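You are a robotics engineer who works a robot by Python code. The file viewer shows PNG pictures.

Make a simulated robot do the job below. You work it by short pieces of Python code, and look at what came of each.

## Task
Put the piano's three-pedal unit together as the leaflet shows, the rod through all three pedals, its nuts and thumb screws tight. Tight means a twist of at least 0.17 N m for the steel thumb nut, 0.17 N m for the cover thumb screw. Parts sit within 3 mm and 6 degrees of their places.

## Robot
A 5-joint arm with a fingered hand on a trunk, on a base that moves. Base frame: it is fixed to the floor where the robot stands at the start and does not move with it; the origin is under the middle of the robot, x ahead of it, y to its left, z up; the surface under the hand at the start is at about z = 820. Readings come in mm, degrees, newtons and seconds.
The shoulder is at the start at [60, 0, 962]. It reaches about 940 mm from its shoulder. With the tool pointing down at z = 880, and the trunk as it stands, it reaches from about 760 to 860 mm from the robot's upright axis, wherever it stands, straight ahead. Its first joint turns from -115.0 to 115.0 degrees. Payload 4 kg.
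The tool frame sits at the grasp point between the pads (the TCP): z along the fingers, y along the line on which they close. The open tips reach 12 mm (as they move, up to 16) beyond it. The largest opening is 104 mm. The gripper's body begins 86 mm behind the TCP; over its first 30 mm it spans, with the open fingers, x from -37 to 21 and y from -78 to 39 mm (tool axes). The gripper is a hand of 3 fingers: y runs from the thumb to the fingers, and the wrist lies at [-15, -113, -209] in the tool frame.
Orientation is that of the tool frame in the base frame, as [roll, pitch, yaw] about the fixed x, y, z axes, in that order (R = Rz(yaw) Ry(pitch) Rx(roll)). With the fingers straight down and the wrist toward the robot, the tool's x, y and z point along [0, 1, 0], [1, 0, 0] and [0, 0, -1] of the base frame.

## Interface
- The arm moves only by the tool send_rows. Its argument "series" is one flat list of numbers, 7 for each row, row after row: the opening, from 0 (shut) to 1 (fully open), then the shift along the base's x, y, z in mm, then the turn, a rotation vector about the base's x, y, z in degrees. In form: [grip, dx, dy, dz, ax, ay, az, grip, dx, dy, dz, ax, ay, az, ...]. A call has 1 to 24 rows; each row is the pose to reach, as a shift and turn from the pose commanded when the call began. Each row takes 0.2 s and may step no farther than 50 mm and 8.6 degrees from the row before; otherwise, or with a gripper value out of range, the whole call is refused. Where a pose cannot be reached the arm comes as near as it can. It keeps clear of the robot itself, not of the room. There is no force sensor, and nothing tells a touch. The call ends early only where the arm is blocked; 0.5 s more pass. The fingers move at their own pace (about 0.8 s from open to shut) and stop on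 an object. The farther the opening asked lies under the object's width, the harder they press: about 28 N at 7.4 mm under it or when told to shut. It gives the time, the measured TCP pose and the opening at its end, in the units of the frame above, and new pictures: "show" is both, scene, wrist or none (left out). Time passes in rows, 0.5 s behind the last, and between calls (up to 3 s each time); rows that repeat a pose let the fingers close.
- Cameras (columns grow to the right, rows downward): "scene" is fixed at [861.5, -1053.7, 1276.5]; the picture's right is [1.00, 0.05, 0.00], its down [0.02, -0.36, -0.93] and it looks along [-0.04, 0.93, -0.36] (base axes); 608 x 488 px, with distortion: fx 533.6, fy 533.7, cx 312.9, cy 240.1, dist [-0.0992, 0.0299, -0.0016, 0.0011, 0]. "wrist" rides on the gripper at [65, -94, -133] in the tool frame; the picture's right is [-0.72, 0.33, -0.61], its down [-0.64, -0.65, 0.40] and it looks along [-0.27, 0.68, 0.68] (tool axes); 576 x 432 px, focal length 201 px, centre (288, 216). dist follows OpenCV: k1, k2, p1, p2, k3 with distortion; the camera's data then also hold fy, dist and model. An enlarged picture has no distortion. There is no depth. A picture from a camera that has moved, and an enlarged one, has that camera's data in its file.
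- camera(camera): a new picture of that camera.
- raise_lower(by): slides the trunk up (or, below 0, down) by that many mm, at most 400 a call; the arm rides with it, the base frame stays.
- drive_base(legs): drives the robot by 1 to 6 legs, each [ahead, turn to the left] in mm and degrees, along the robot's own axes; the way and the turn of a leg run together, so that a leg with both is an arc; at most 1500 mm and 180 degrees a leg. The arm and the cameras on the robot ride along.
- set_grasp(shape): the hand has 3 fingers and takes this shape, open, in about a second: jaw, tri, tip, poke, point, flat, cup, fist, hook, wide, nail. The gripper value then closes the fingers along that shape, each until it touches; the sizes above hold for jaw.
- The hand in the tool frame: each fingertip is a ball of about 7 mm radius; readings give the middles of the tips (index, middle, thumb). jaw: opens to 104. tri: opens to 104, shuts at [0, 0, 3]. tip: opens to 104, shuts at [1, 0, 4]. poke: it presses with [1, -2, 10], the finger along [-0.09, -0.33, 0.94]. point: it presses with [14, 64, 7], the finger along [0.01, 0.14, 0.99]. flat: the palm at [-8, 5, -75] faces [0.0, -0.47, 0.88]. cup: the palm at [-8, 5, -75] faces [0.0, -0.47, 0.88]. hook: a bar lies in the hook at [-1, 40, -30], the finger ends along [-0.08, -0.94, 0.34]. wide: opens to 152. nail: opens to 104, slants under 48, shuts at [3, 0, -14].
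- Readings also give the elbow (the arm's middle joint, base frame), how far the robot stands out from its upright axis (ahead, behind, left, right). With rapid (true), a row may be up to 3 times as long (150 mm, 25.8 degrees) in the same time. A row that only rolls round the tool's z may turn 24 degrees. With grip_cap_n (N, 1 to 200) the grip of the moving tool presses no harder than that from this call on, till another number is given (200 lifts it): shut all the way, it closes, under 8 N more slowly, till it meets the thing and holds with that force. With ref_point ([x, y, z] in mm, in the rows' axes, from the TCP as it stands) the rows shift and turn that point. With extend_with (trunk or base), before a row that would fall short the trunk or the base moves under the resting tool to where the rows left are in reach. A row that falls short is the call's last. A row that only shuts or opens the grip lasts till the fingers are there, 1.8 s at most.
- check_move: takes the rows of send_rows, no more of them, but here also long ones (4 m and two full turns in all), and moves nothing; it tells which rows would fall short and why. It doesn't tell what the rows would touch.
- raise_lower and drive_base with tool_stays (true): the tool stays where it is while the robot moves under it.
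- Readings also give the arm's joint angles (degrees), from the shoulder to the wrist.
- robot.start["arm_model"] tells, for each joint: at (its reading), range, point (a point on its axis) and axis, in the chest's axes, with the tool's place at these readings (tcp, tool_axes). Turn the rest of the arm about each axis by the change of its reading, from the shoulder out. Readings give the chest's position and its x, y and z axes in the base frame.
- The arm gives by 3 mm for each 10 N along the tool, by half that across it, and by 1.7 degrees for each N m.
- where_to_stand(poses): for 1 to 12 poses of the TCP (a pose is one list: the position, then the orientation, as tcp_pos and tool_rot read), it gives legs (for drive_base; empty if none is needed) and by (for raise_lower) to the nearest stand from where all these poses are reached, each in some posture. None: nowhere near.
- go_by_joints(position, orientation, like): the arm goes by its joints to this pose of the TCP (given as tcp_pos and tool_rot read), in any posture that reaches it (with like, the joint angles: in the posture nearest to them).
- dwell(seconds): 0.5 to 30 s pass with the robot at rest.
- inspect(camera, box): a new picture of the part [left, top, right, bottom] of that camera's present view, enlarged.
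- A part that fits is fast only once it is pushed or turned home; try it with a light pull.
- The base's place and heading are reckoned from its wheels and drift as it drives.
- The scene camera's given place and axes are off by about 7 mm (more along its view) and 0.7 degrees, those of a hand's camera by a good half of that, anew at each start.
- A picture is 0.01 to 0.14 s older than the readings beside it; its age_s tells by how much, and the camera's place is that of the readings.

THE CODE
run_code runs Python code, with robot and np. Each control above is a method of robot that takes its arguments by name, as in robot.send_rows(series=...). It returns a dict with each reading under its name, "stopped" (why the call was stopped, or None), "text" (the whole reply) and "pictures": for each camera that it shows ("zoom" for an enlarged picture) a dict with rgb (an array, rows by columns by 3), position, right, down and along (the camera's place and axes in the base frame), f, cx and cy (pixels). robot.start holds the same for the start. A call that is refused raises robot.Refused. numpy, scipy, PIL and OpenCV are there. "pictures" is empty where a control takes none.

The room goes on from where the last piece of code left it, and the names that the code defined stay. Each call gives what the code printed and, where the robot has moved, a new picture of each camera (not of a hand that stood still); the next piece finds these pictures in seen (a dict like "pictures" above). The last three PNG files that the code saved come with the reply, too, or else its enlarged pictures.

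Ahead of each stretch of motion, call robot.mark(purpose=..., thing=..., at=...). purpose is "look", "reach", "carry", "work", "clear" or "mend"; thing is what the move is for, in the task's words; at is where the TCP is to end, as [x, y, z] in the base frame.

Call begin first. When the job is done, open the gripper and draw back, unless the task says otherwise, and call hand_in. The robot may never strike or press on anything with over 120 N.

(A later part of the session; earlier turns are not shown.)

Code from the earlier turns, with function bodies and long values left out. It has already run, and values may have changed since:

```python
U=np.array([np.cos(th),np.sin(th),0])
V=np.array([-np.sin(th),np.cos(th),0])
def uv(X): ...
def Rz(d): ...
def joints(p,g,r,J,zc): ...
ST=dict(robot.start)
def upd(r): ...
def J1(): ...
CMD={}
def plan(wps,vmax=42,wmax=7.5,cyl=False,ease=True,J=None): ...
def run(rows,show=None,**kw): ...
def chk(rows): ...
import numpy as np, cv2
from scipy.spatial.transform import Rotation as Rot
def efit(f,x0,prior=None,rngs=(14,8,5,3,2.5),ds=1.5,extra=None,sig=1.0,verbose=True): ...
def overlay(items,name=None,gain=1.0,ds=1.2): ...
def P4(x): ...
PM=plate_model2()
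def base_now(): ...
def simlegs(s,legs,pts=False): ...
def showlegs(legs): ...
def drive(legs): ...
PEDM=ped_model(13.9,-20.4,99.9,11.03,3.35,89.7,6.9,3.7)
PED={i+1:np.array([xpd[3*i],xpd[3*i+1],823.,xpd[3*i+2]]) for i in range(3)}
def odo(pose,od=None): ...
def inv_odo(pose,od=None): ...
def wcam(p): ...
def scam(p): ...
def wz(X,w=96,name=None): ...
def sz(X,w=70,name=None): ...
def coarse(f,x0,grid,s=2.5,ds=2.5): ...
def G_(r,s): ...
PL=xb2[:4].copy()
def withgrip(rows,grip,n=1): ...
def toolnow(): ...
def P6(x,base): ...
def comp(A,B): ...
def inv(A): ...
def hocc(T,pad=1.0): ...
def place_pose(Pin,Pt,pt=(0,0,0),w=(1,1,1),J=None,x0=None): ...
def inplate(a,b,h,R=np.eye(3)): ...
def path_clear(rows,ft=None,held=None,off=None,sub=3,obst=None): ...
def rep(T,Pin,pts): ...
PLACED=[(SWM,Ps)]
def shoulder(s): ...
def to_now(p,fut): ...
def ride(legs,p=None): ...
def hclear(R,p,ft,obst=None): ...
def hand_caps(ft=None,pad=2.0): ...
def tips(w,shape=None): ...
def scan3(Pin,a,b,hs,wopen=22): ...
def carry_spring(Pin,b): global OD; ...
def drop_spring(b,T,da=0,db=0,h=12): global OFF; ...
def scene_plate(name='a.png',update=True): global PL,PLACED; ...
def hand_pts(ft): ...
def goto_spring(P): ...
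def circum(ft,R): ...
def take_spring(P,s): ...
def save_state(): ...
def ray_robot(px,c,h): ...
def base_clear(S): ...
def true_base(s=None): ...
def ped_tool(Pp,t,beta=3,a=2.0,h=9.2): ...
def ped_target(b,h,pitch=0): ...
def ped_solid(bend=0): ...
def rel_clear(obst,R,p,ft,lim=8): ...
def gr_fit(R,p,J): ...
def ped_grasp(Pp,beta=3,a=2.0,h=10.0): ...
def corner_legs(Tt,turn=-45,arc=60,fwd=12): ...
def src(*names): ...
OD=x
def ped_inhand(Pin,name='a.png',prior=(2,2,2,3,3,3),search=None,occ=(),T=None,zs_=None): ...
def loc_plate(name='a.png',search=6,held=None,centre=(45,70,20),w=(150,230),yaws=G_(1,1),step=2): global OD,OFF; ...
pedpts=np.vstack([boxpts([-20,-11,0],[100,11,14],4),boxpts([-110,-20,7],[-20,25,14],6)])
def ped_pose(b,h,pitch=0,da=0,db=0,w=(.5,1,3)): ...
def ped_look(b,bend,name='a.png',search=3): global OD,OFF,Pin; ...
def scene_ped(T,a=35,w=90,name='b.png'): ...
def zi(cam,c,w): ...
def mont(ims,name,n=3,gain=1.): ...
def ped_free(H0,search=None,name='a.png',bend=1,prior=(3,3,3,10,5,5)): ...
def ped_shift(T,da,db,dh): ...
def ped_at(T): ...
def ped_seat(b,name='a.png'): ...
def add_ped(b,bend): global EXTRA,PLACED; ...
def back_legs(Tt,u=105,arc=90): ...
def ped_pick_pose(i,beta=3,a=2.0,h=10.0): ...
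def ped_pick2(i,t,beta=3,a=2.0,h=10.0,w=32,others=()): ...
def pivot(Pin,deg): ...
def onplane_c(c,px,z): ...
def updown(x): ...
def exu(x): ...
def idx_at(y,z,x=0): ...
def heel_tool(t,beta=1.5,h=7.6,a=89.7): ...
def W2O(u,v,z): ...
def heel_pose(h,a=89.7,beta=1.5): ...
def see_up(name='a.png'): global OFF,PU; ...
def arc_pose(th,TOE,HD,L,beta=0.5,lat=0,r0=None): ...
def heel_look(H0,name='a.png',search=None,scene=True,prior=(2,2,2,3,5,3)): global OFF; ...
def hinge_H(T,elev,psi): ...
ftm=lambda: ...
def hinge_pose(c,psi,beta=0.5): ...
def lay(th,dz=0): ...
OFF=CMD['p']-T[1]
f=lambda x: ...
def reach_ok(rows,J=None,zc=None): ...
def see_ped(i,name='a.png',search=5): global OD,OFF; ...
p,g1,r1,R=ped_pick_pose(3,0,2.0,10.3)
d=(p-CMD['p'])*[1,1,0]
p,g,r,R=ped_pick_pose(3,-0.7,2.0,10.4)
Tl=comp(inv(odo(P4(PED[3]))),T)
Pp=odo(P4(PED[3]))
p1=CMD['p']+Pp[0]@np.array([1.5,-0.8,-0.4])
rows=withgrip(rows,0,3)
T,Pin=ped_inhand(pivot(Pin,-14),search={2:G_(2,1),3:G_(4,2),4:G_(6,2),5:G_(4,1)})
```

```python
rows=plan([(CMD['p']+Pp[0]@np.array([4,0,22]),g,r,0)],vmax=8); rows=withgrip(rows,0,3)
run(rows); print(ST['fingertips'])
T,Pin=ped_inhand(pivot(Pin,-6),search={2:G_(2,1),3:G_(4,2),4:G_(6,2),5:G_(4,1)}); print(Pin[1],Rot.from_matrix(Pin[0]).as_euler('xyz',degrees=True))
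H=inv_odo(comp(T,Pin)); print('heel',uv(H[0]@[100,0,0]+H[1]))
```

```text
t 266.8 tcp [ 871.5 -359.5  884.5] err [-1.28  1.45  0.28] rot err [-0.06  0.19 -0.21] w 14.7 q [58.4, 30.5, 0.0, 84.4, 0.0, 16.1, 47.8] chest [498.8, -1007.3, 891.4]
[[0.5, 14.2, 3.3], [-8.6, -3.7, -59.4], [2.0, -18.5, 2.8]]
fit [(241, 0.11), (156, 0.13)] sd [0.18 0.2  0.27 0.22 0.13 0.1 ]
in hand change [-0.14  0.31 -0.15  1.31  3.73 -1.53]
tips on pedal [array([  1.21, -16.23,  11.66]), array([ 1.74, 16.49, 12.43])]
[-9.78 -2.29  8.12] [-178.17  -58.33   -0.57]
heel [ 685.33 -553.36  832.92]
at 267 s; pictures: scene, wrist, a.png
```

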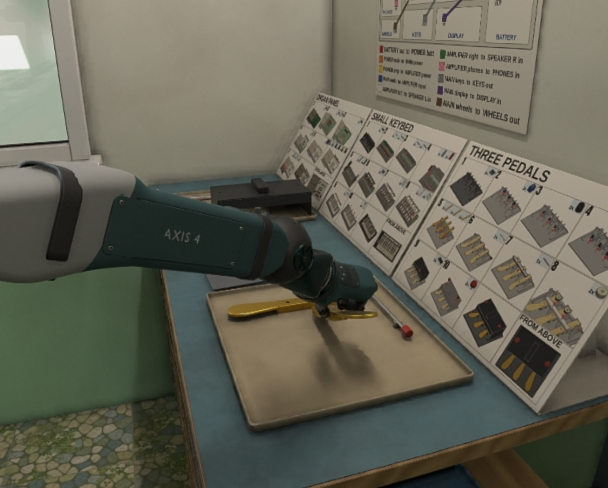

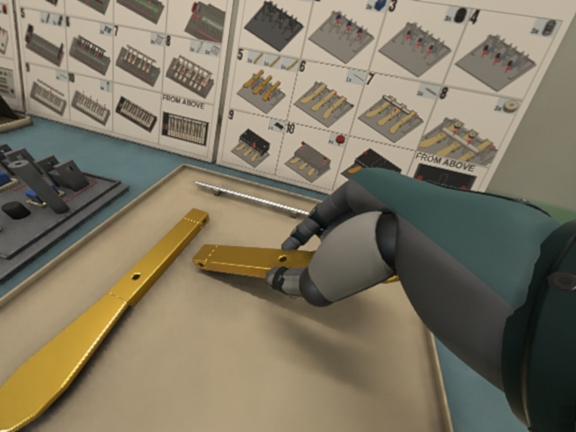

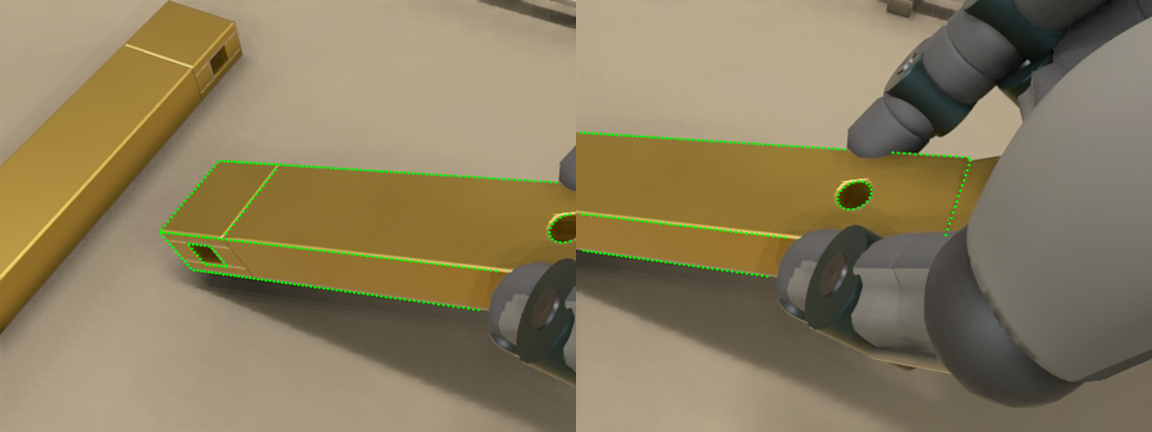

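```python
Tt=comp(ped_target(-72,23),inv(Pin))
for turn,arc,fwd in ((-45,80,10),(-30,60,10),(-20,60,10)):
    legs=corner_legs(Tt,turn,arc,fwd); showlegs(legs); e=simlegs(base_now(),legs); J=shoulder(e); p,g,r,R,err=place_pose(Pin,ped_target(-72,23),(0,0,0),(1,1,1),J); print('   ',true_base(e),p,g,r,err,joints(p,g,r,J,892.5))
rows=plan([(CMD['p']+[0,0,-12],g,r,0)],wmax=5); run(rows); print(ST['fingertips'])
T,Pin=ped_inhand(Pin); print(Pin[1],Rot.from_matrix(Pin[0]).as_euler('xyz',degrees=True))
```

```text
legs [[1017.8, 0.0], [80.0, -45.0], [10.0, 0.0]] centre [129.67 -22.58] heading 45.3 shoulder [171.87  20.08] gaps (18, 147)
    [114.47 -26.69  46.83] [724.18 -80.76 862.17] 66.10997970629454 68.54066478218803 [-0.  0.  0.] (np.float64(-19.523227854283274), np.float64(15.385900005418755), np.float64(125.91534794385615), np.float64(-27.411227655569434), np.float64(382.2750596462178))
legs [[1046.7, 0.0], [60.0, -30.0], [10.0, 0.0]] centre [113.03  -6.89] heading 60.3 shoulder [142.75  45.23] gaps (18, 139)
    [ 97.43 -11.44  61.83] [724.18 -80.76 862.17] 66.10997970629435 68.54066478218768 [-0.  0.  0.] (np.float64(-19.52322785428326), np.float64(20.329071152662088), np.float64(118.28307994490707), np.float64(-24.72213080386352), np.float64(420.26201737359895))
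legs [[1054.1, 0.0], [60.0, -20.0], [10.0, 0.0]] centre [106.42   2.67] heading 70.3 shoulder [126.63  59.16] gaps (18, 123)
    [90.56 -2.06 71.83] [724.18 -80.76 862.17] 66.10997970629477 68.54066478218893 [-0. -0. -0.] (np.float64(-19.523227854283284), np.float64(23.07489037006968), np.float64(113.88248258403794), np.float64(-23.067352660402392), np.float64(441.3310418074835))
t 268.7 tcp [ 871.4 -361.1  873.7] err [-1.38 -0.15  1.48] rot err [ 0.07  0.14 -0.09] w 14.7 q [58.5, 29.5, 0.0, 100.9, 0.0, -16.4, 68.7] chest [498.7, -1007.3, 891.4]
[[0.5, 14.2, 3.3], [-8.6, -3.7, -59.4], [2.0, -18.5, 2.8]]
fit [(247, 0.22), (155, 0.19)] sd [0.21 0.22 0.27 0.23 0.13 0.11]
in hand change [-0.15 -0.09 -0.42 -0.01  0.89 -0.17]
tips on pedal [array([  1.22, -16.14,  12.09]), array([ 1.64, 16.59, 12.88])]
[-10.21  -2.21   8.21] [-178.41  -59.22   -0.29]
at 269 s; pictures: scene, wrist, a.png
```

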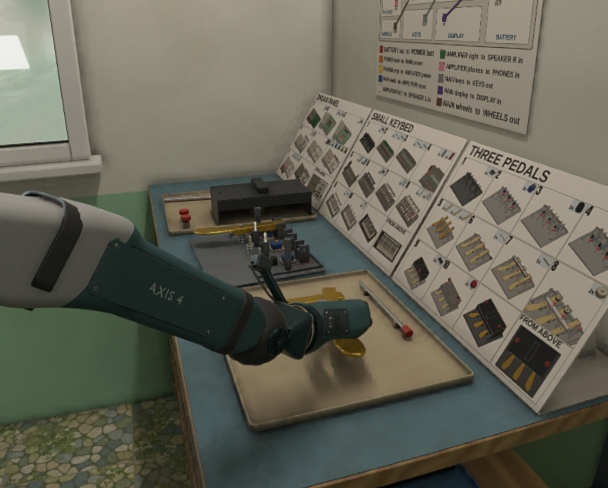

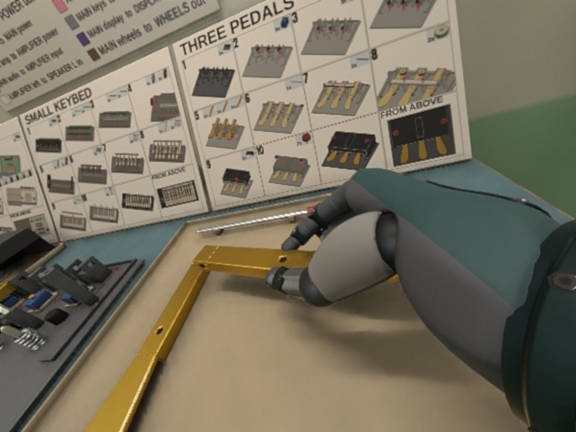

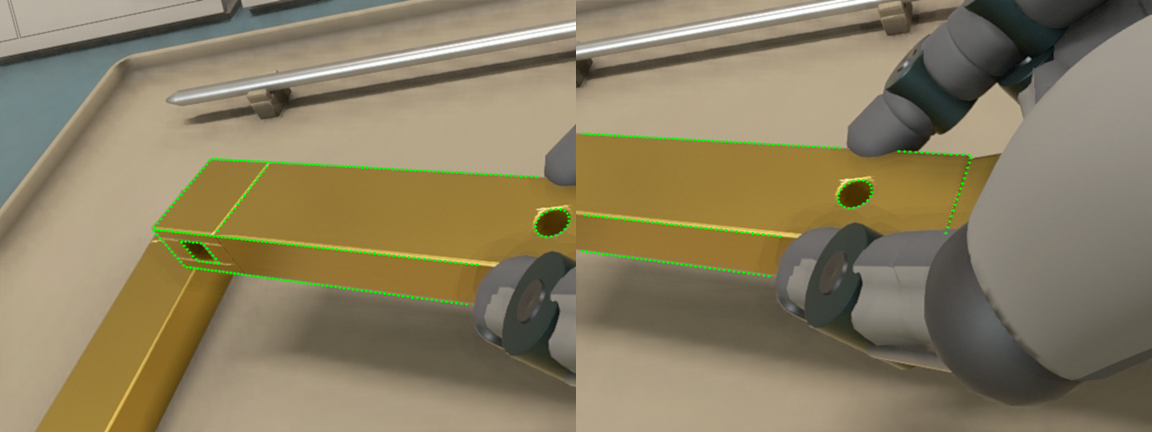

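```python
upd(robot.dwell(seconds=1.5)); print(ST['clock'],ST['fingertips'])
T,Pin2=ped_inhand(Pin); print(Pin2[1],Rot.from_matrix(Pin2[0]).as_euler('xyz',degrees=True))
```

```text
270.2 [[0.5, 14.2, 3.3], [-8.6, -3.7, -59.4], [2.0, -18.5, 2.8]]
fit [(246, 0.23), (155, 0.16)] sd [0.21 0.22 0.27 0.23 0.13 0.11]
in hand change [-0.03  0.02 -0.01  0.03  0.02  0.02]
tips on pedal [array([  1.23, -16.15,  12.11]), array([ 1.67, 16.58, 12.88])]
[-10.23  -2.23   8.19] [-178.35  -59.25   -0.34]
at 270 s; pictures: scene, wrist, a.png
```

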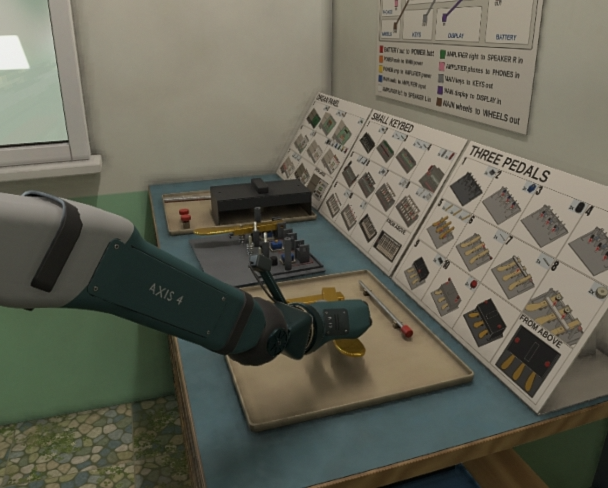

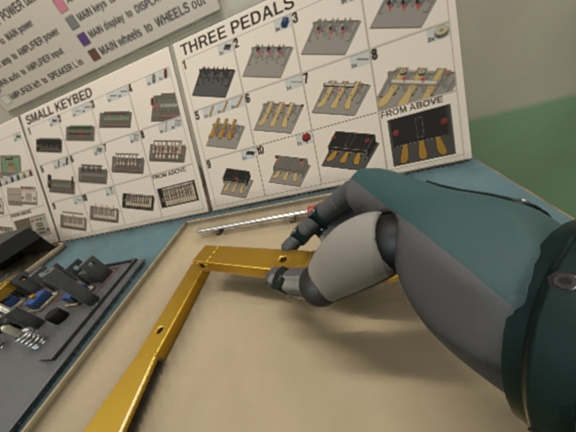

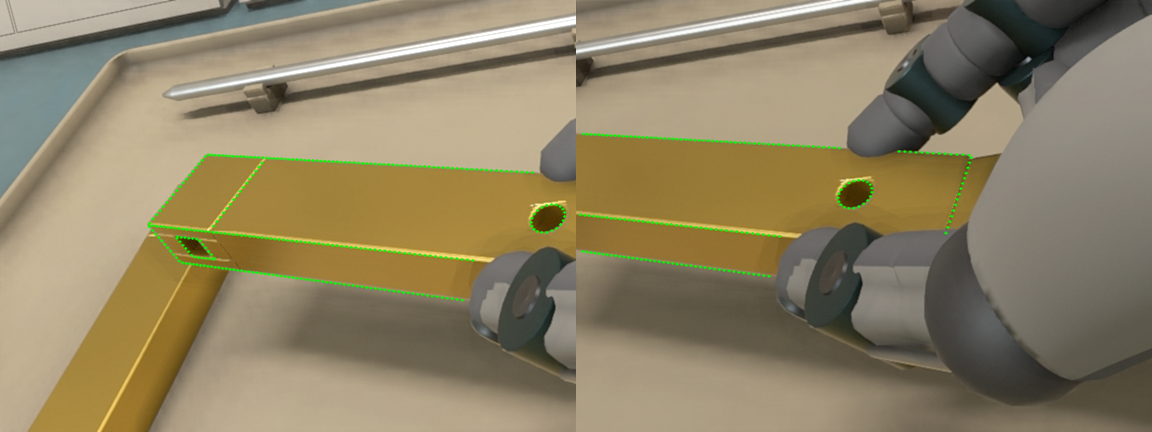

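```python
Pin=Pin2
Tt=comp(ped_target(-72,23,1.0),inv(Pin)); legs=corner_legs(Tt,-40,80,0)[:2]; showlegs(legs)
e=simlegs(base_now(),legs); J=shoulder(e); p,g,r,R,err=place_pose(Pin,ped_target(-72,23,1.0),(0,0,0),(1,1,1),J); print(true_base(e),p,g,r,err)
ph=to_now(p+[0,0,92],e); p0=CMD['p']
rows=plan([(p0+[0,0,30],CMD['g'],CMD['r'],0),(ph,g,r,0)],cyl=True,vmax=32); print(len(rows),chk(rows),[uv(q[1]).round() for q in rows[::3]]); ride(legs,ph)
```

```text
legs [[1022.2, 0.0], [80.0, -40.0]] centre [119.49 -23.63] heading 50.3 shoulder [157.8   22.55] gaps (18, 150)
[104.32 -28.    51.83] [723.91 -80.78 862.53] 67.55072379374555 69.90994194610467 [-0.  0.  0.]
15 ['every row is in reach'] [array([ 682., -653.,  888.]), array([ 701., -714.,  937.]), array([ 717., -804.,  948.]), array([ 721., -896.,  953.]), array([ 711., -987.,  954.])]
tcp rides u 674.0 707.0 v -972.0 -18.0 z 955.0
at 270 s; pictures: scene, wrist
```

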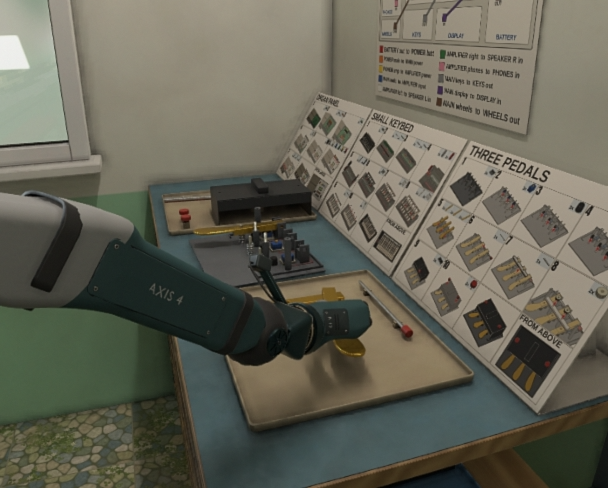

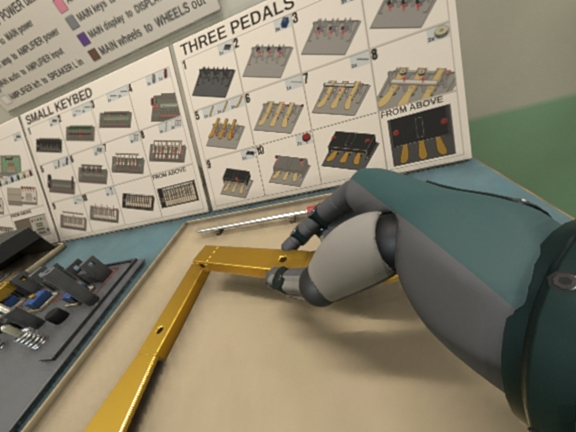

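```python
Jn=J1(); ph2=Rz(20)@(ph-np.r_[Jn[:2],0])+np.r_[Jn[:2],0]+[0,0,5]
rows=plan([(p0+[0,0,30],CMD['g'],CMD['r'],0),(ph2,g,r,0)],cyl=True,vmax=28); print(len(rows),chk(rows),[uv(q[1]).round() for q in rows[::3]],uv(ph2)); ride(legs,ph2)
robot.mark(purpose='carry',thing='right pedal',at=[float(x) for x in p])
run(rows)
T,Pin2=ped_inhand(Pin)
```

```text
10 ['every row is in reach'] [array([ 682., -653.,  885.]), array([ 680., -692.,  940.]), array([ 669., -765.,  957.]), array([ 654., -818.,  960.])] [ 654.49 -818.01  959.53]
tcp rides u 650.0 741.0 v -767.0 189.0 z 960.0
t 272.6 tcp [ 906.  -524.3  959.3] err [-0.93  0.08 -0.23] rot err [-0.01  0.17 -0.13] w 15.5 q [70.5, 6.8, 0.0, 118.9, 0.0, -13.3, 70.0] chest [498.7, -1007.3, 891.4]
fit [(250, 0.4), (157, 0.41)] sd [0.21 0.21 0.27 0.24 0.13 0.11]
in hand change [ 0.36 -1.19 -1.12 -1.05 -0.36  1.14]
tips on pedal [array([  0.66, -15.21,  12.95]), array([ 0.79, 15.79, 12.42])]
at 273 s; pictures: scene, wrist, a.png
```

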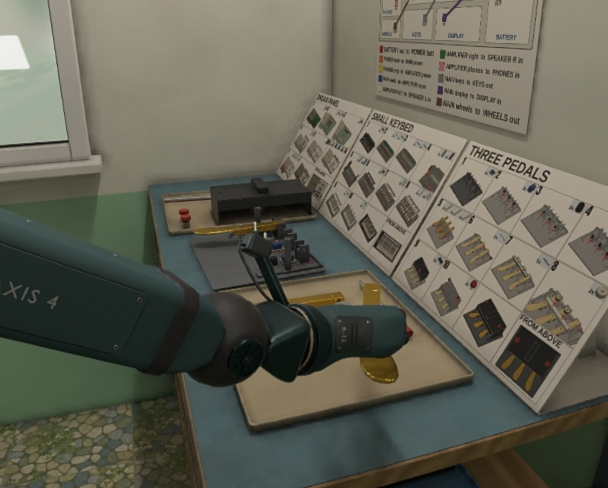

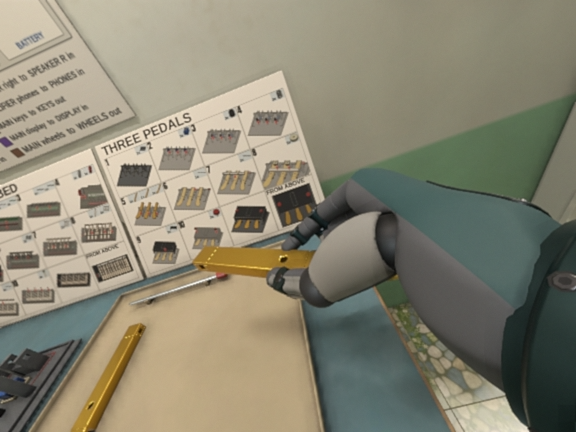

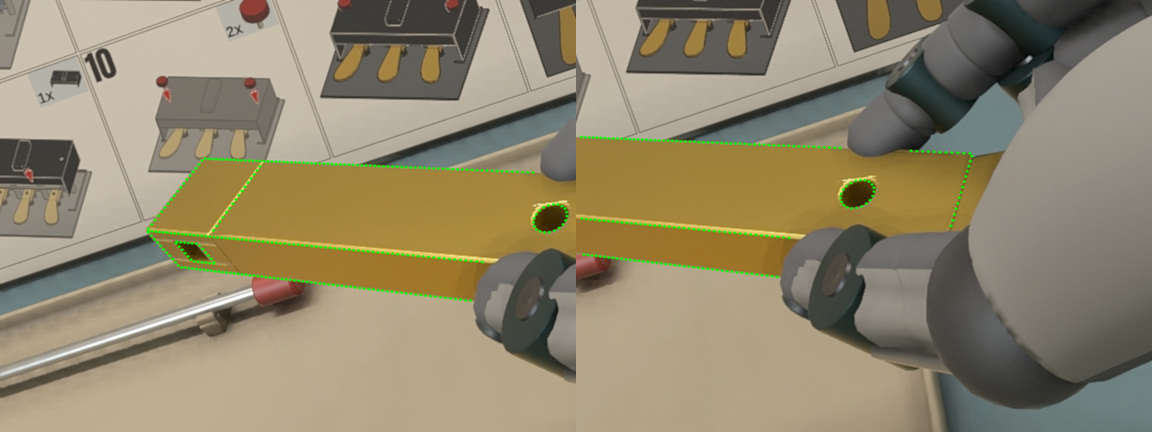

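```python
drive(legs)
T=loc_plate('a.png',21,held=ped_solid(-1),centre=(45,-20,20),w=(200,300),yaws=G_(1.5,1.5),step=3)
T,Pin=ped_inhand(Pin,'b.png'); rep(T,Pin,[(0,0,0),(100,0,0)]); print(true_base(),base_clear([base_now()]))
for d in (-20,-10,0,10,20):
    e=simlegs(base_now(),[[d,0]]); J=shoulder(e); p,g,r,R,err=place_pose(Pin,ped_target(-72,23,1.0),(0,0,0),(1,1,1),J); print(d,p,g,r,err,base_clear([e]))
```

```text
t 279.9 base [118.9   34.2   71.88] shoulder [161.3   35.02 891.39] heading 50.58031792239187 tcp [ 743.62 -133.44  958.3 ] w 15.5
fit [(46, 0.41), (84, 0.31)] sd [3.22 0.97 1.66 0.74]
OD [ 13.97 -13.58  -1.42  -1.76] [ 5.92 -6.28  0.13 -0.25]
OFF [ 1.26  0.6  -0.87]
fit [(251, 0.31), (159, 0.33)] sd [0.2  0.21 0.26 0.22 0.12 0.1 ]
in hand change [ 0.32 -0.83 -0.89  0.88  0.12  1.05]
tips on pedal [array([  0.6 , -15.13,  13.24]), array([ 0.7 , 15.84, 11.67])]
part in plate [array([ 97.74, 138.63, 118.62]), array([190.8 , 175.19, 120.1 ])] rpy [ 0.97 -0.85 21.45]
[102.51 -10.04  52.34] (60, 132)
-20 [729.39 -86.28 863.53] 68.20352263853017 70.07425758730233 [ 0.57 -0.46  1.69] (72, 148)
-10 [729.39 -86.18 863.55] 68.21226442705728 69.71984277047515 [ 0.3  -0.25  0.9 ] (66, 140)
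0 [729.39 -86.08 863.56] 68.21571944968669 69.36486915305369 [ 0.04 -0.03  0.12] (60, 132)
10 [729.39 -85.98 863.57] 68.21387546095289 69.00937673086071 [-0.21  0.19 -0.66] (54, 125)
20 [729.4  -85.87 863.59] 68.20672547224898 68.65340607002405 [-0.46  0.43 -1.45] (48, 117)
at 280 s; pictures: scene, wrist, a.png, b.png
```

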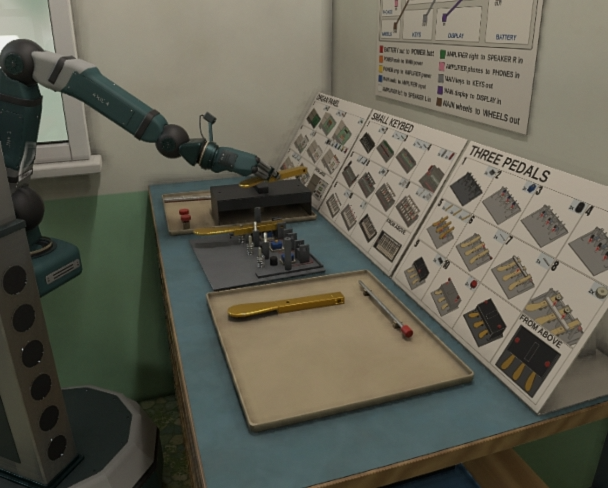

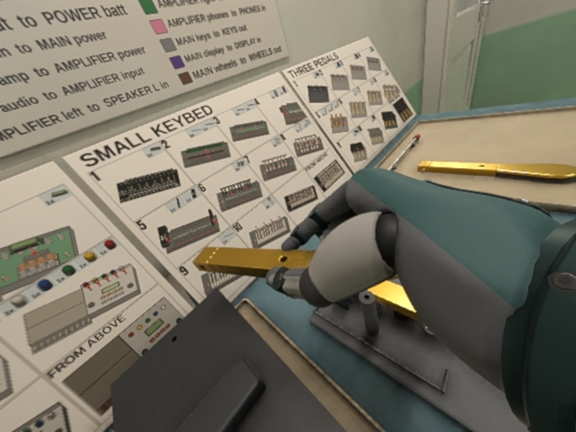

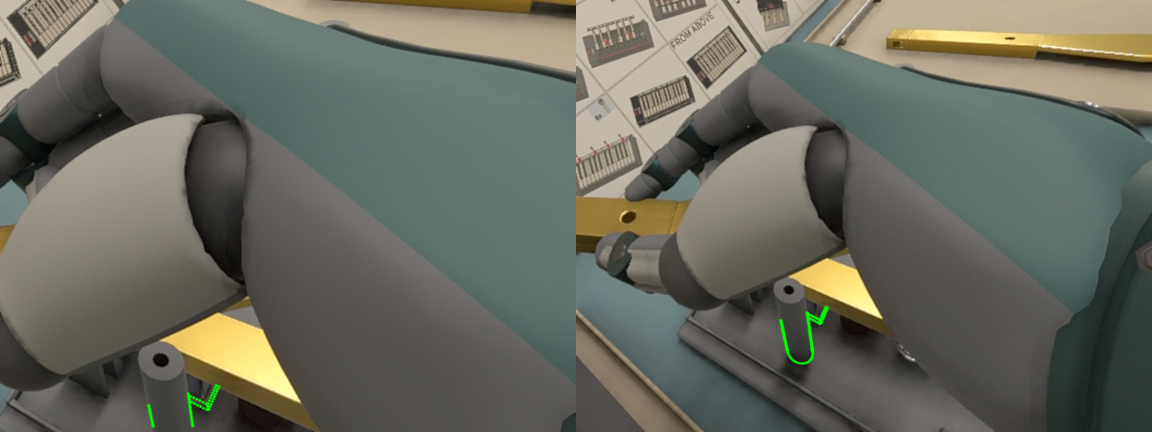

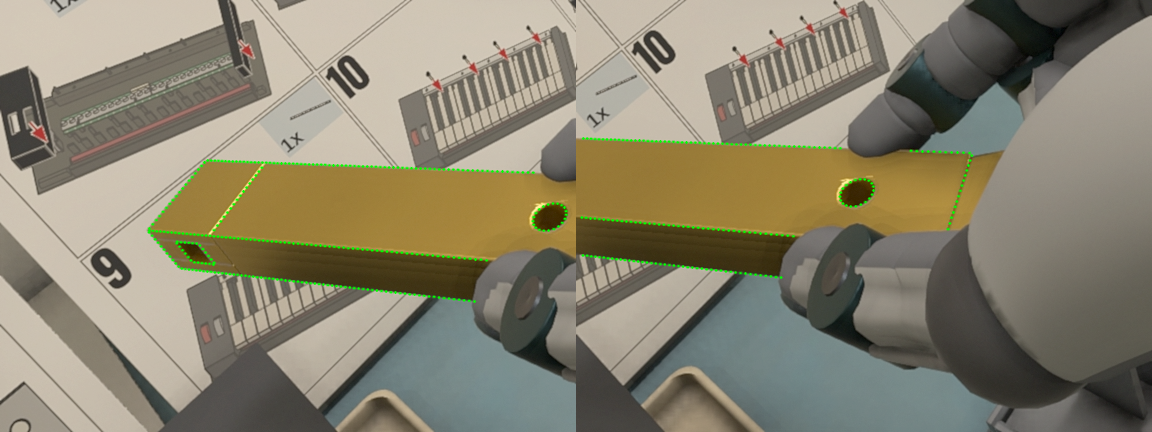

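```python
def ped_look(b,bend,name='a.png',search=3,yaws=G_(0,1),psearch=None):
    global OD,OFF,Pin
    T=toolnow(); H=comp(T,Pin); zs=[wz(inplate(75,b,35)[1],130),wz(H[1]+[0,0,10],110),wz(inplate(45,b*.3,20)[1],260)]
    Hw=inv_odo(H); zsc=sz(Hw[1]+Hw[0]@np.array([40,0,-5.]),80); cs_=scam(zsc)
    pl=lambda x:[(pm,odo(pp,x)) for pm,pp in PLACED]; ft=np.array(ST['fingertips'])[[0,2]]
    def f(x):
        od=x[:4]; Hh=comp(T,P6(x[4:10],Pin)); oc=[hocc(T,1.0),(ped_solid(bend),Hh)]
        ds_=cs_['R'][:,0]*x[10]+cs_['R'][:,1]*x[11]; sh=lambda P:(P[0],P[1]+ds_); Hs=sh(inv_odo(Hh,od)); hc=(hand_caps(None,2),sh(inv_odo(T,od)))
        return [(wcam(z),PM,odo(P4(PL),od),oc+pl(od)) for z in (zs[0],zs[2])]+[(wcam(z),PEDM,Hh,[hocc(T,.5),(PM,odo(P4(PL),od))]) for z in zs[:2]]+[(cs_,PM,sh(P4(PL)),[hc,(ped_solid(bend),Hs)]+PLACED),(cs_,PEDM,Hs,[hc,(PM,sh(P4(PL)))]+PLACED)]
    def ex(x): I_=inv(P6(x[4:10],Pin)); return np.array([(I_[0]@ft.mean(0)+I_[1])[1]/0.7])
    x=np.r_[OD,np.zeros(8)]
    if search: x=coarse(lambda x:f(x)[:2],x,{0:G_(search,1+(search>5)*.5),1:G_(search,1+(search>5)*.5),2:G_(1,1),3:yaws},s=2.5)
    if psearch: x=coarse(lambda x:f(x)[2:4],x,psearch,s=2.5)
    x=efit(f,x,prior=np.r_[5,5,2,1,1.5,1.5,1.5,2,2,2,1,1],rngs=(8,5,3,2.5),extra=ex); print('OD',x[:4],x[:4]-OD,'in hand',x[4:10],'scene',x[10:])
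    it=f(x); overlay([it[0],it[2],it[3],it[4],it[5]],name); OD=x[:4]; Pin=P6(x[4:10],Pin); OFF=CMD['p']-T[1]; print('OFF',OFF)
    rep(T,Pin,[(0,0,0),(90,0,0)]); I_=inv(Pin); print('tips on pedal',[I_[0]@t+I_[1] for t in ft]); return T
p1,g1,r1,e1=ped_pose(-55,95,1); p2,g2,r2,e2=ped_pose(-72,70,1)
rows=plan([(p1,g1,r1,0),(p2,g2,r2,0)],vmax=30,cyl=True); print(path_clear(rows,held=(Pin,pedpts)),chk(rows))
run(rows)
T=ped_look(-72,-1,search=9,yaws=G_(1,1))
for d in (-10,0,10):
    e=simlegs(base_now(),[[d,0]]); J=shoulder(e); p,g,r,R,err=place_pose(Pin,ped_target(-72,23,1.0),(0,0,0),(1,1,1),J); print(d,p,g,r,err)
```

```text
66/c3/58 62/c6/53 60/c6/53 61/c6/59 64/c6/57 61/c0/55 54/c0/48 47/c6/41 34/c30/25 28/c30/15 ['every row is in reach']
t 282.2 tcp [732.3 -86.1 910.7] err [ 1.63 -0.56  1.01] rot err [-0.09  0.16 -0.05] w 15.5 q [92.2, 13.5, 0.0, 119.5, 0.0, -20.9, 69.3] chest [119.1, 34.0, 891.4]
fit [(371, 0.26), (786, 0.3), (255, 0.23), (134, 0.2), (1003, 0.31), (271, 0.51)] sd [0.13 0.03 0.11 0.04 0.1  0.11 0.12 0.17 0.06 0.06 0.03 0.03]
OD [ 16.41 -13.63  -1.22  -1.48] [ 2.43 -0.05  0.19  0.28] in hand [-0.1   0.03 -0.4   0.25  1.02 -0.07] scene [-0.16 -0.1 ]
OFF [ 0.02  1.99 -1.66]
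part in plate [array([ -1.36, -72.78,  70.19]), array([ 88.64, -73.13,  69.87])] rpy [ 0.41  0.2  -0.23]
tips on pedal [array([  0.48, -15.1 ,  13.71]), array([ 0.57, 15.86, 12.01])]
-10 [731.28 -86.38 864.1 ] 69.13644905210066 70.0676602491831 [ 0.15 -0.13  0.49]
0 [731.29 -86.27 864.12] 69.13703798565356 69.7269674449991 [-0.09  0.08 -0.3 ]
10 [731.29 -86.17 864.13] 69.13252088472925 69.38568997923612 [-0.34  0.31 -1.1 ]
at 282 s; pictures: scene, wrist, a.png
```

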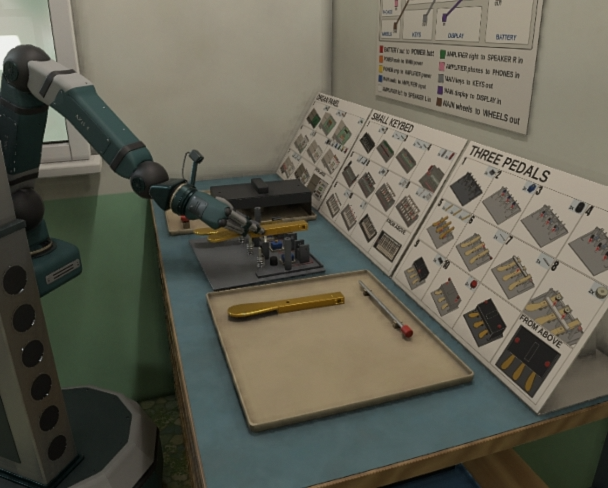

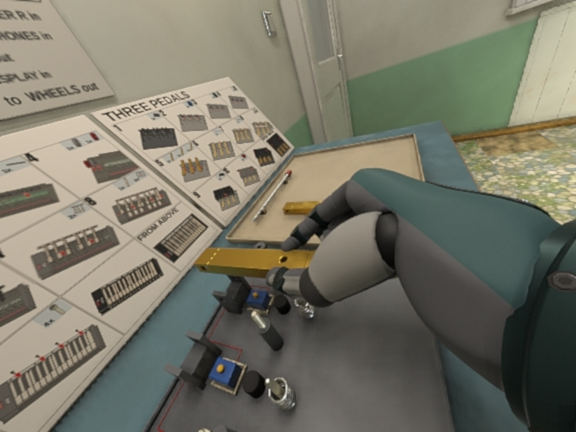

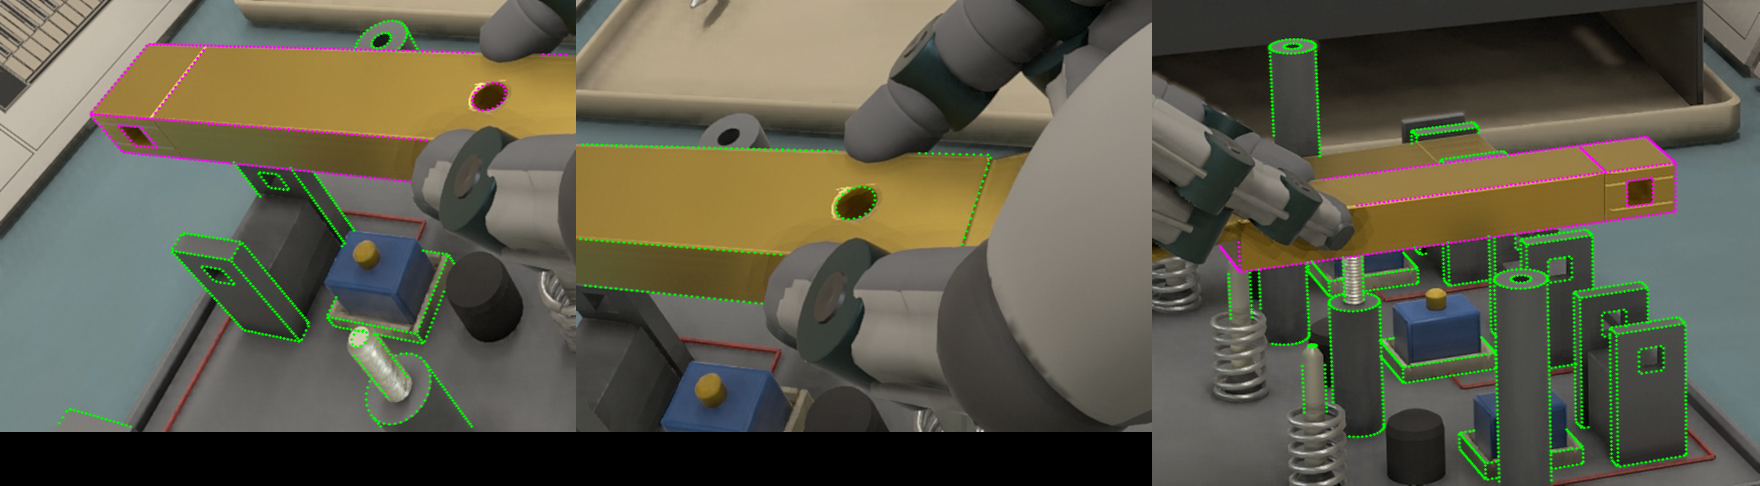

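```python
p,g,r,e=ped_pose(-72,42.8,1.5,da=-0.3,w=(.5,.7,3)); print(p-CMD['p'],g-CMD['g'],r-CMD['r'],e)
rows=plan([(p,g,r,0)],vmax=9); print(path_clear(rows,held=(Pin,pedpts))); run(rows)
T=ped_look(-72,-1,search=2)
```

```text
[  0.26   1.32 -27.43] 1.7800778140494486 -0.45685804782743844 [-0.97  0.44 -0.09]
26/c30/13 22/c30/13 19/c6/10 14/c6/4 12/c6/1
t 283.8 tcp [732.  -85.9 883.7] err [ 1.08 -1.68  1.44] rot err [-0.03 -0.01 -0.13] w 15.5 q [92.0, 17.1, 0.0, 121.8, 0.0, -28.8, 69.1] chest [118.9, 34.1, 891.4]
fit [(325, 0.37), (726, 0.4), (250, 0.37), (136, 0.42), (871, 0.3), (251, 0.51)] sd [0.12 0.03 0.09 0.04 0.1  0.1  0.1  0.18 0.06 0.06 0.03 0.03]
OD [ 16.63 -12.3   -0.56  -1.48] [ 0.23  1.33  0.67 -0.01] in hand [-0.39  0.5   0.46  0.57  0.08  0.01] scene [-0.14 -0.08]
OFF [-0.31  0.47 -1.32]
part in plate [array([ -0.54, -71.36,  42.23]), array([ 89.44, -71.2 ,  43.75])] rpy [-0.44 -0.96  0.11]
tips on pedal [array([  0.85, -15.47,  13.41]), array([ 0.95, 15.48, 11.4 ])]
at 284 s; pictures: scene, wrist, a.png
```

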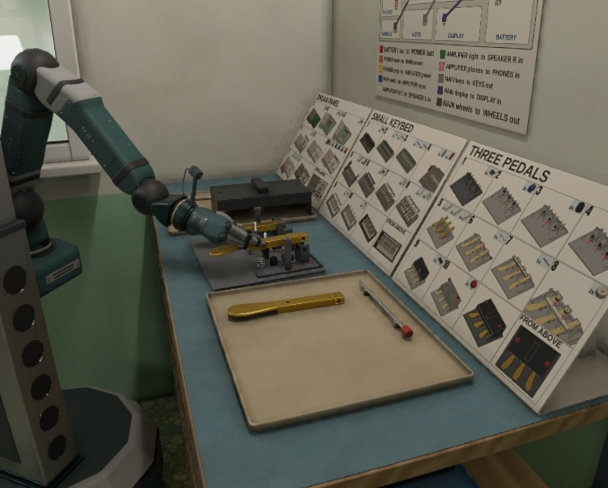

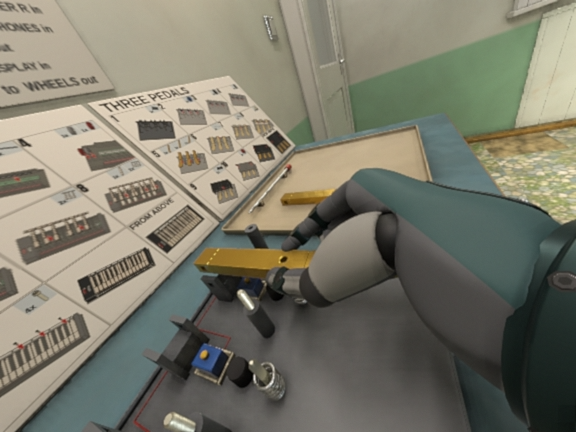

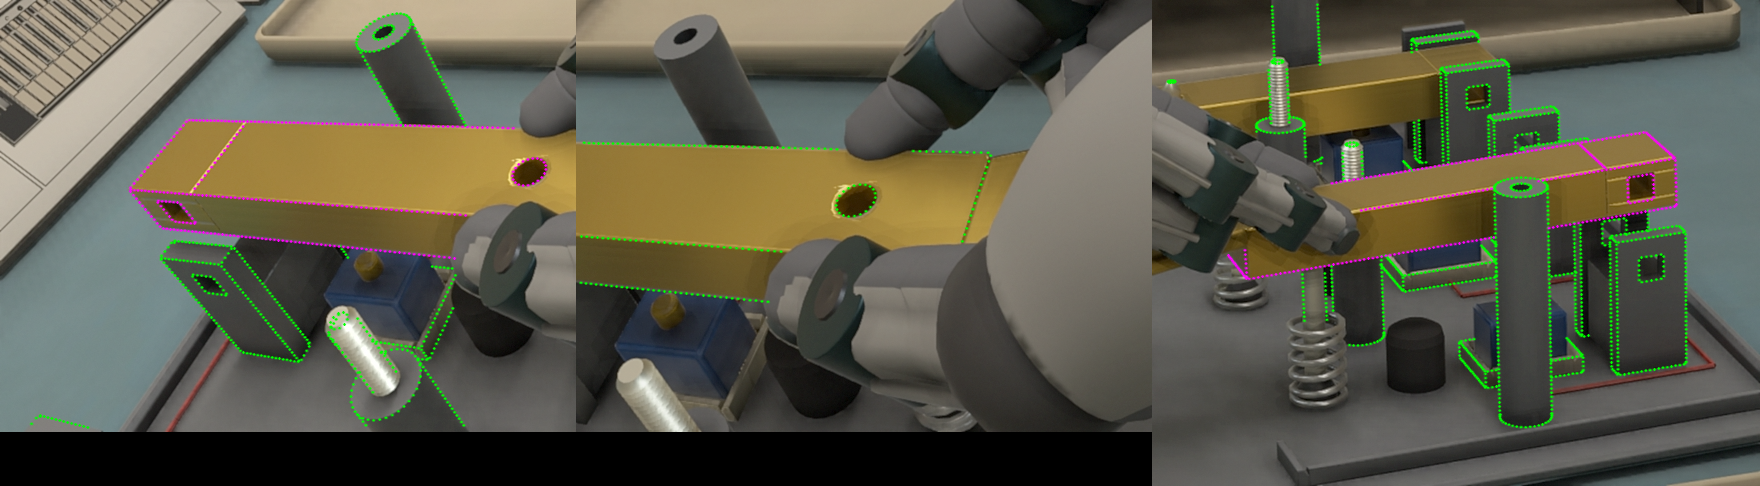

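```python
robot.mark(purpose='work',thing='right pedal',at=[float(x) for x in CMD['p']+[0,0,-19]])
c=ped_at(T)
p1=ped_shift(T,0.2,-0.5,-1); p2=ped_shift(T,0.2,-0.5,37.3-c[2])
run(plan([(p1,CMD['g'],CMD['r'],0),(p2,CMD['g'],CMD['r'],0)],vmax=2.2))
T=ped_look(-72,-1,search=2)
```

```text
t 284.7 tcp [731.6 -84.3 877. ] err [ 0.3   0.3  -0.33] rot err [ 0.01  0.01 -0.12] w 15.5 q [92.0, 17.8, 0.0, 121.7, 0.0, -29.5, 69.1] chest [119.0, 34.0, 891.4]
fit [(337, 0.38), (727, 0.37), (248, 0.31), (136, 0.41), (898, 0.28), (244, 0.58)] sd [0.12 0.03 0.08 0.04 0.09 0.1  0.1  0.18 0.06 0.07 0.03 0.03]
OD [ 15.85 -14.04  -1.67  -1.66] [-0.78 -1.74 -1.11 -0.17] in hand [-0.03  0.14  0.05  0.37  0.2  -0.06] scene [-0.11 -0.03]
OFF [-0.18  1.89  0.33]
part in plate [array([  0.12, -71.7 ,  36.82]), array([ 90.11, -71.71,  38.22])] rpy [-0.15 -0.89 -0.01]
tips on pedal [array([  0.85, -15.52,  13.46]), array([ 0.92, 15.41, 11.25])]
at 285 s; pictures: scene, wrist, a.png
```

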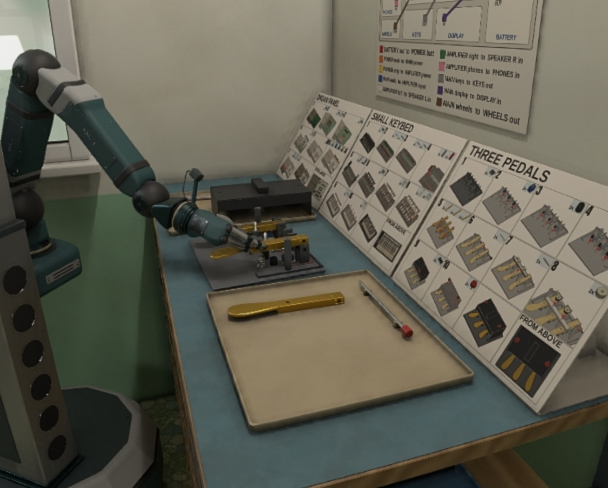

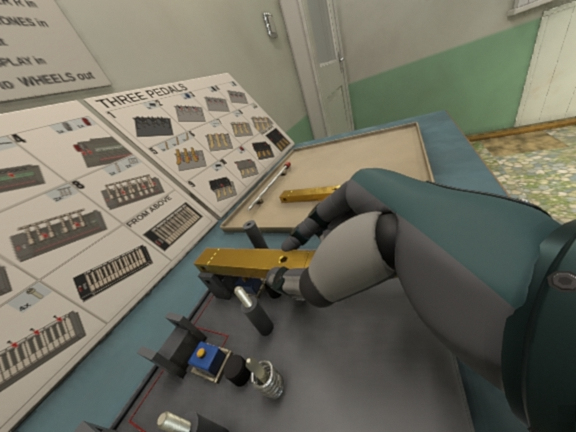

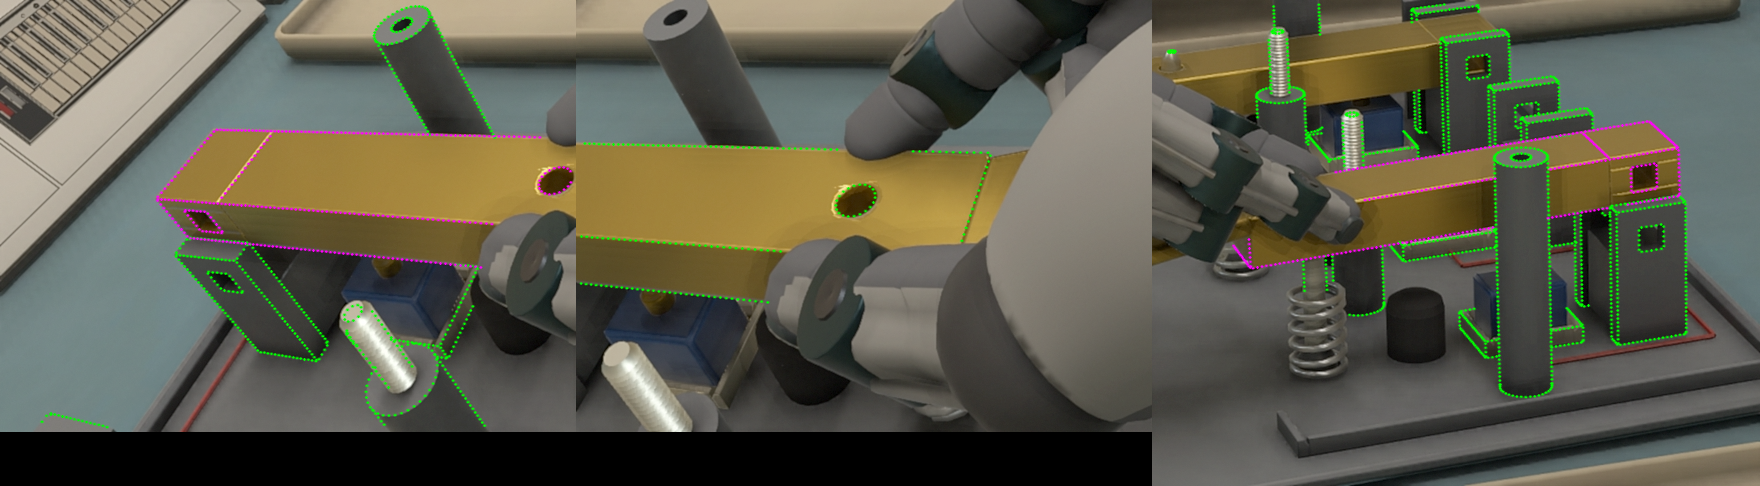

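```python
p2=ped_shift(T,-0.4,-0.1,-12.3)
run(plan([(p2,CMD['g']-0.2,CMD['r'],0)],vmax=3))
T=ped_look(-72,-1,search=2)
for w in (28,32): print(w,hclear(CMD['R'],CMD['p']-OFF,tips(w,'tip')))
```

```text
t 286.2 tcp [732.3 -85.2 865.2] err [ 1.33 -0.35  0.17] rot err [-0.06 -0.18 -0.09] w 15.7 q [92.1, 19.4, 0.0, 122.2, 0.0, -31.4, 69.1] chest [119.1, 34.0, 891.4]
fit [(367, 0.38), (750, 0.33), (208, 0.36), (133, 0.54), (871, 0.26), (199, 0.49)] sd [0.11 0.03 0.08 0.04 0.1  0.1  0.1  0.19 0.06 0.08 0.03 0.03]
OD [ 17.65 -13.88  -0.45  -1.51] [1.8  0.16 1.22 0.15] in hand [ 0.02  0.26  0.66  1.52  0.23 -0.53] scene [-0.14 -0.02]
OFF [-1.74  1.57 -0.71]
part in plate [array([ -0.2 , -71.29,  25.  ]), array([ 89.79, -72.19,  26.01])] rpy [ 1.35 -0.64 -0.57]
tips on pedal [array([  0.92, -15.43,  13.22]), array([ 1.71, 15.52, 11.34])]
28 {}
32 {}
at 286 s; pictures: scene, wrist, a.png
```

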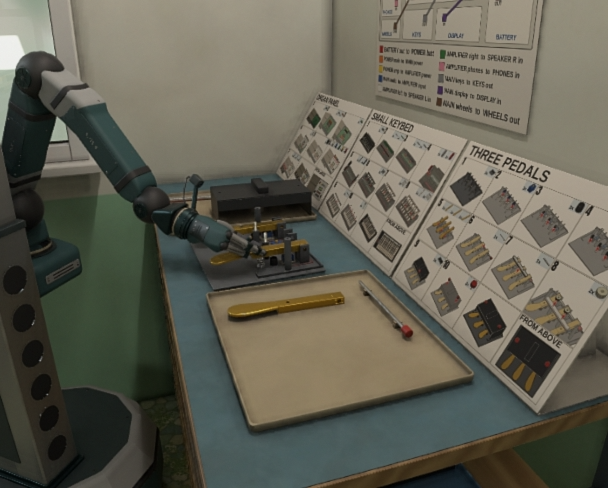

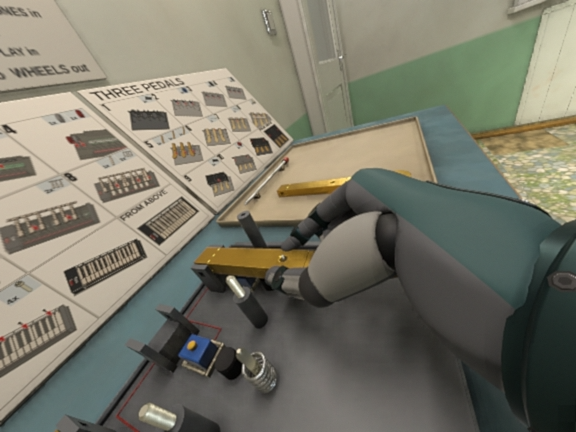

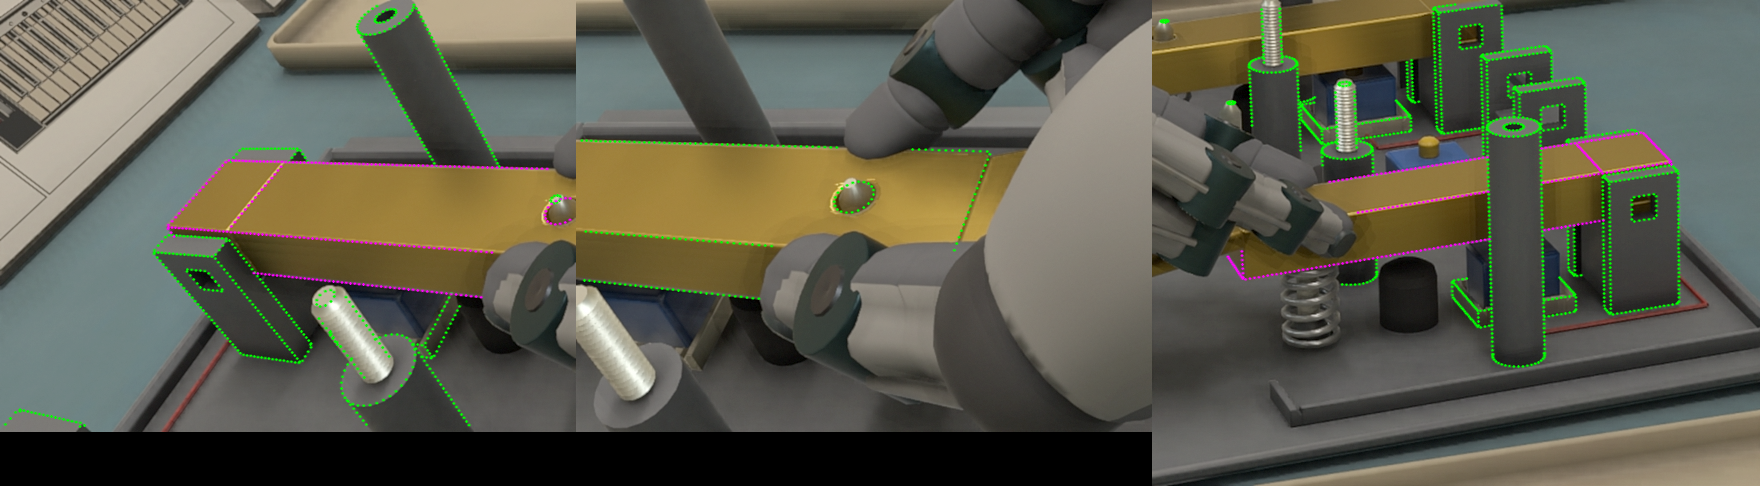

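```python
g,r=CMD['g'],CMD['r']; pr=CMD['p']+[0,0,-1.2]
robot.mark(purpose='clear',thing='right pedal',at=[float(x) for x in pr+[0,0,50]])
run(withgrip(plan([(pr,g,r,0)]),0.31,2))
add_ped(-72,-1)
p,g1,r1,R=ped_pick_pose(2,-0.7,2.0,10.2); print(p,g1,r1,np.degrees(np.arccos(-R[2,2])),joints(p,g1,r1,J1(),891))
robot.mark(purpose='reach',thing='middle pedal',at=[float(x) for x in p])
rows=plan([(pr+[0,0,22],g,r,0.31),(pr+[0,0,48]-V*25-U*4,g-1,r-1,0.31),(p+[0,0,62]+V*50,g1+2,r1+2,0.31),(p+[0,0,28]+OFF,g1,r1,0.31)],vmax=34); print(path_clear(rows),chk(rows))
```

```text
t 287.9 tcp [731.8 -84.5 864.1] err [0.83 0.35 0.27] rot err [-0.19 -0.24 -0.05] w 33.6 q [92.1, 19.5, 0.0, 122.2, 0.0, -31.7, 69.1] chest [118.6, 34.1, 891.4]
[ 799.51 -252.85  836.77] 54.8526111116838 56.68465267380873 43.110436492415836 (np.float64(-30.34846496050907), np.float64(37.779025531644926), np.float64(84.63695890031941), np.float64(2.7314044563518536), np.float64(563.4747465851264))
2/c4 15/c30 27/c6 36/c30 39/c30 53/c30 73/c30 80/c30 84/c7 ['every row is in reach']
at 288 s; pictures: scene, wrist
```

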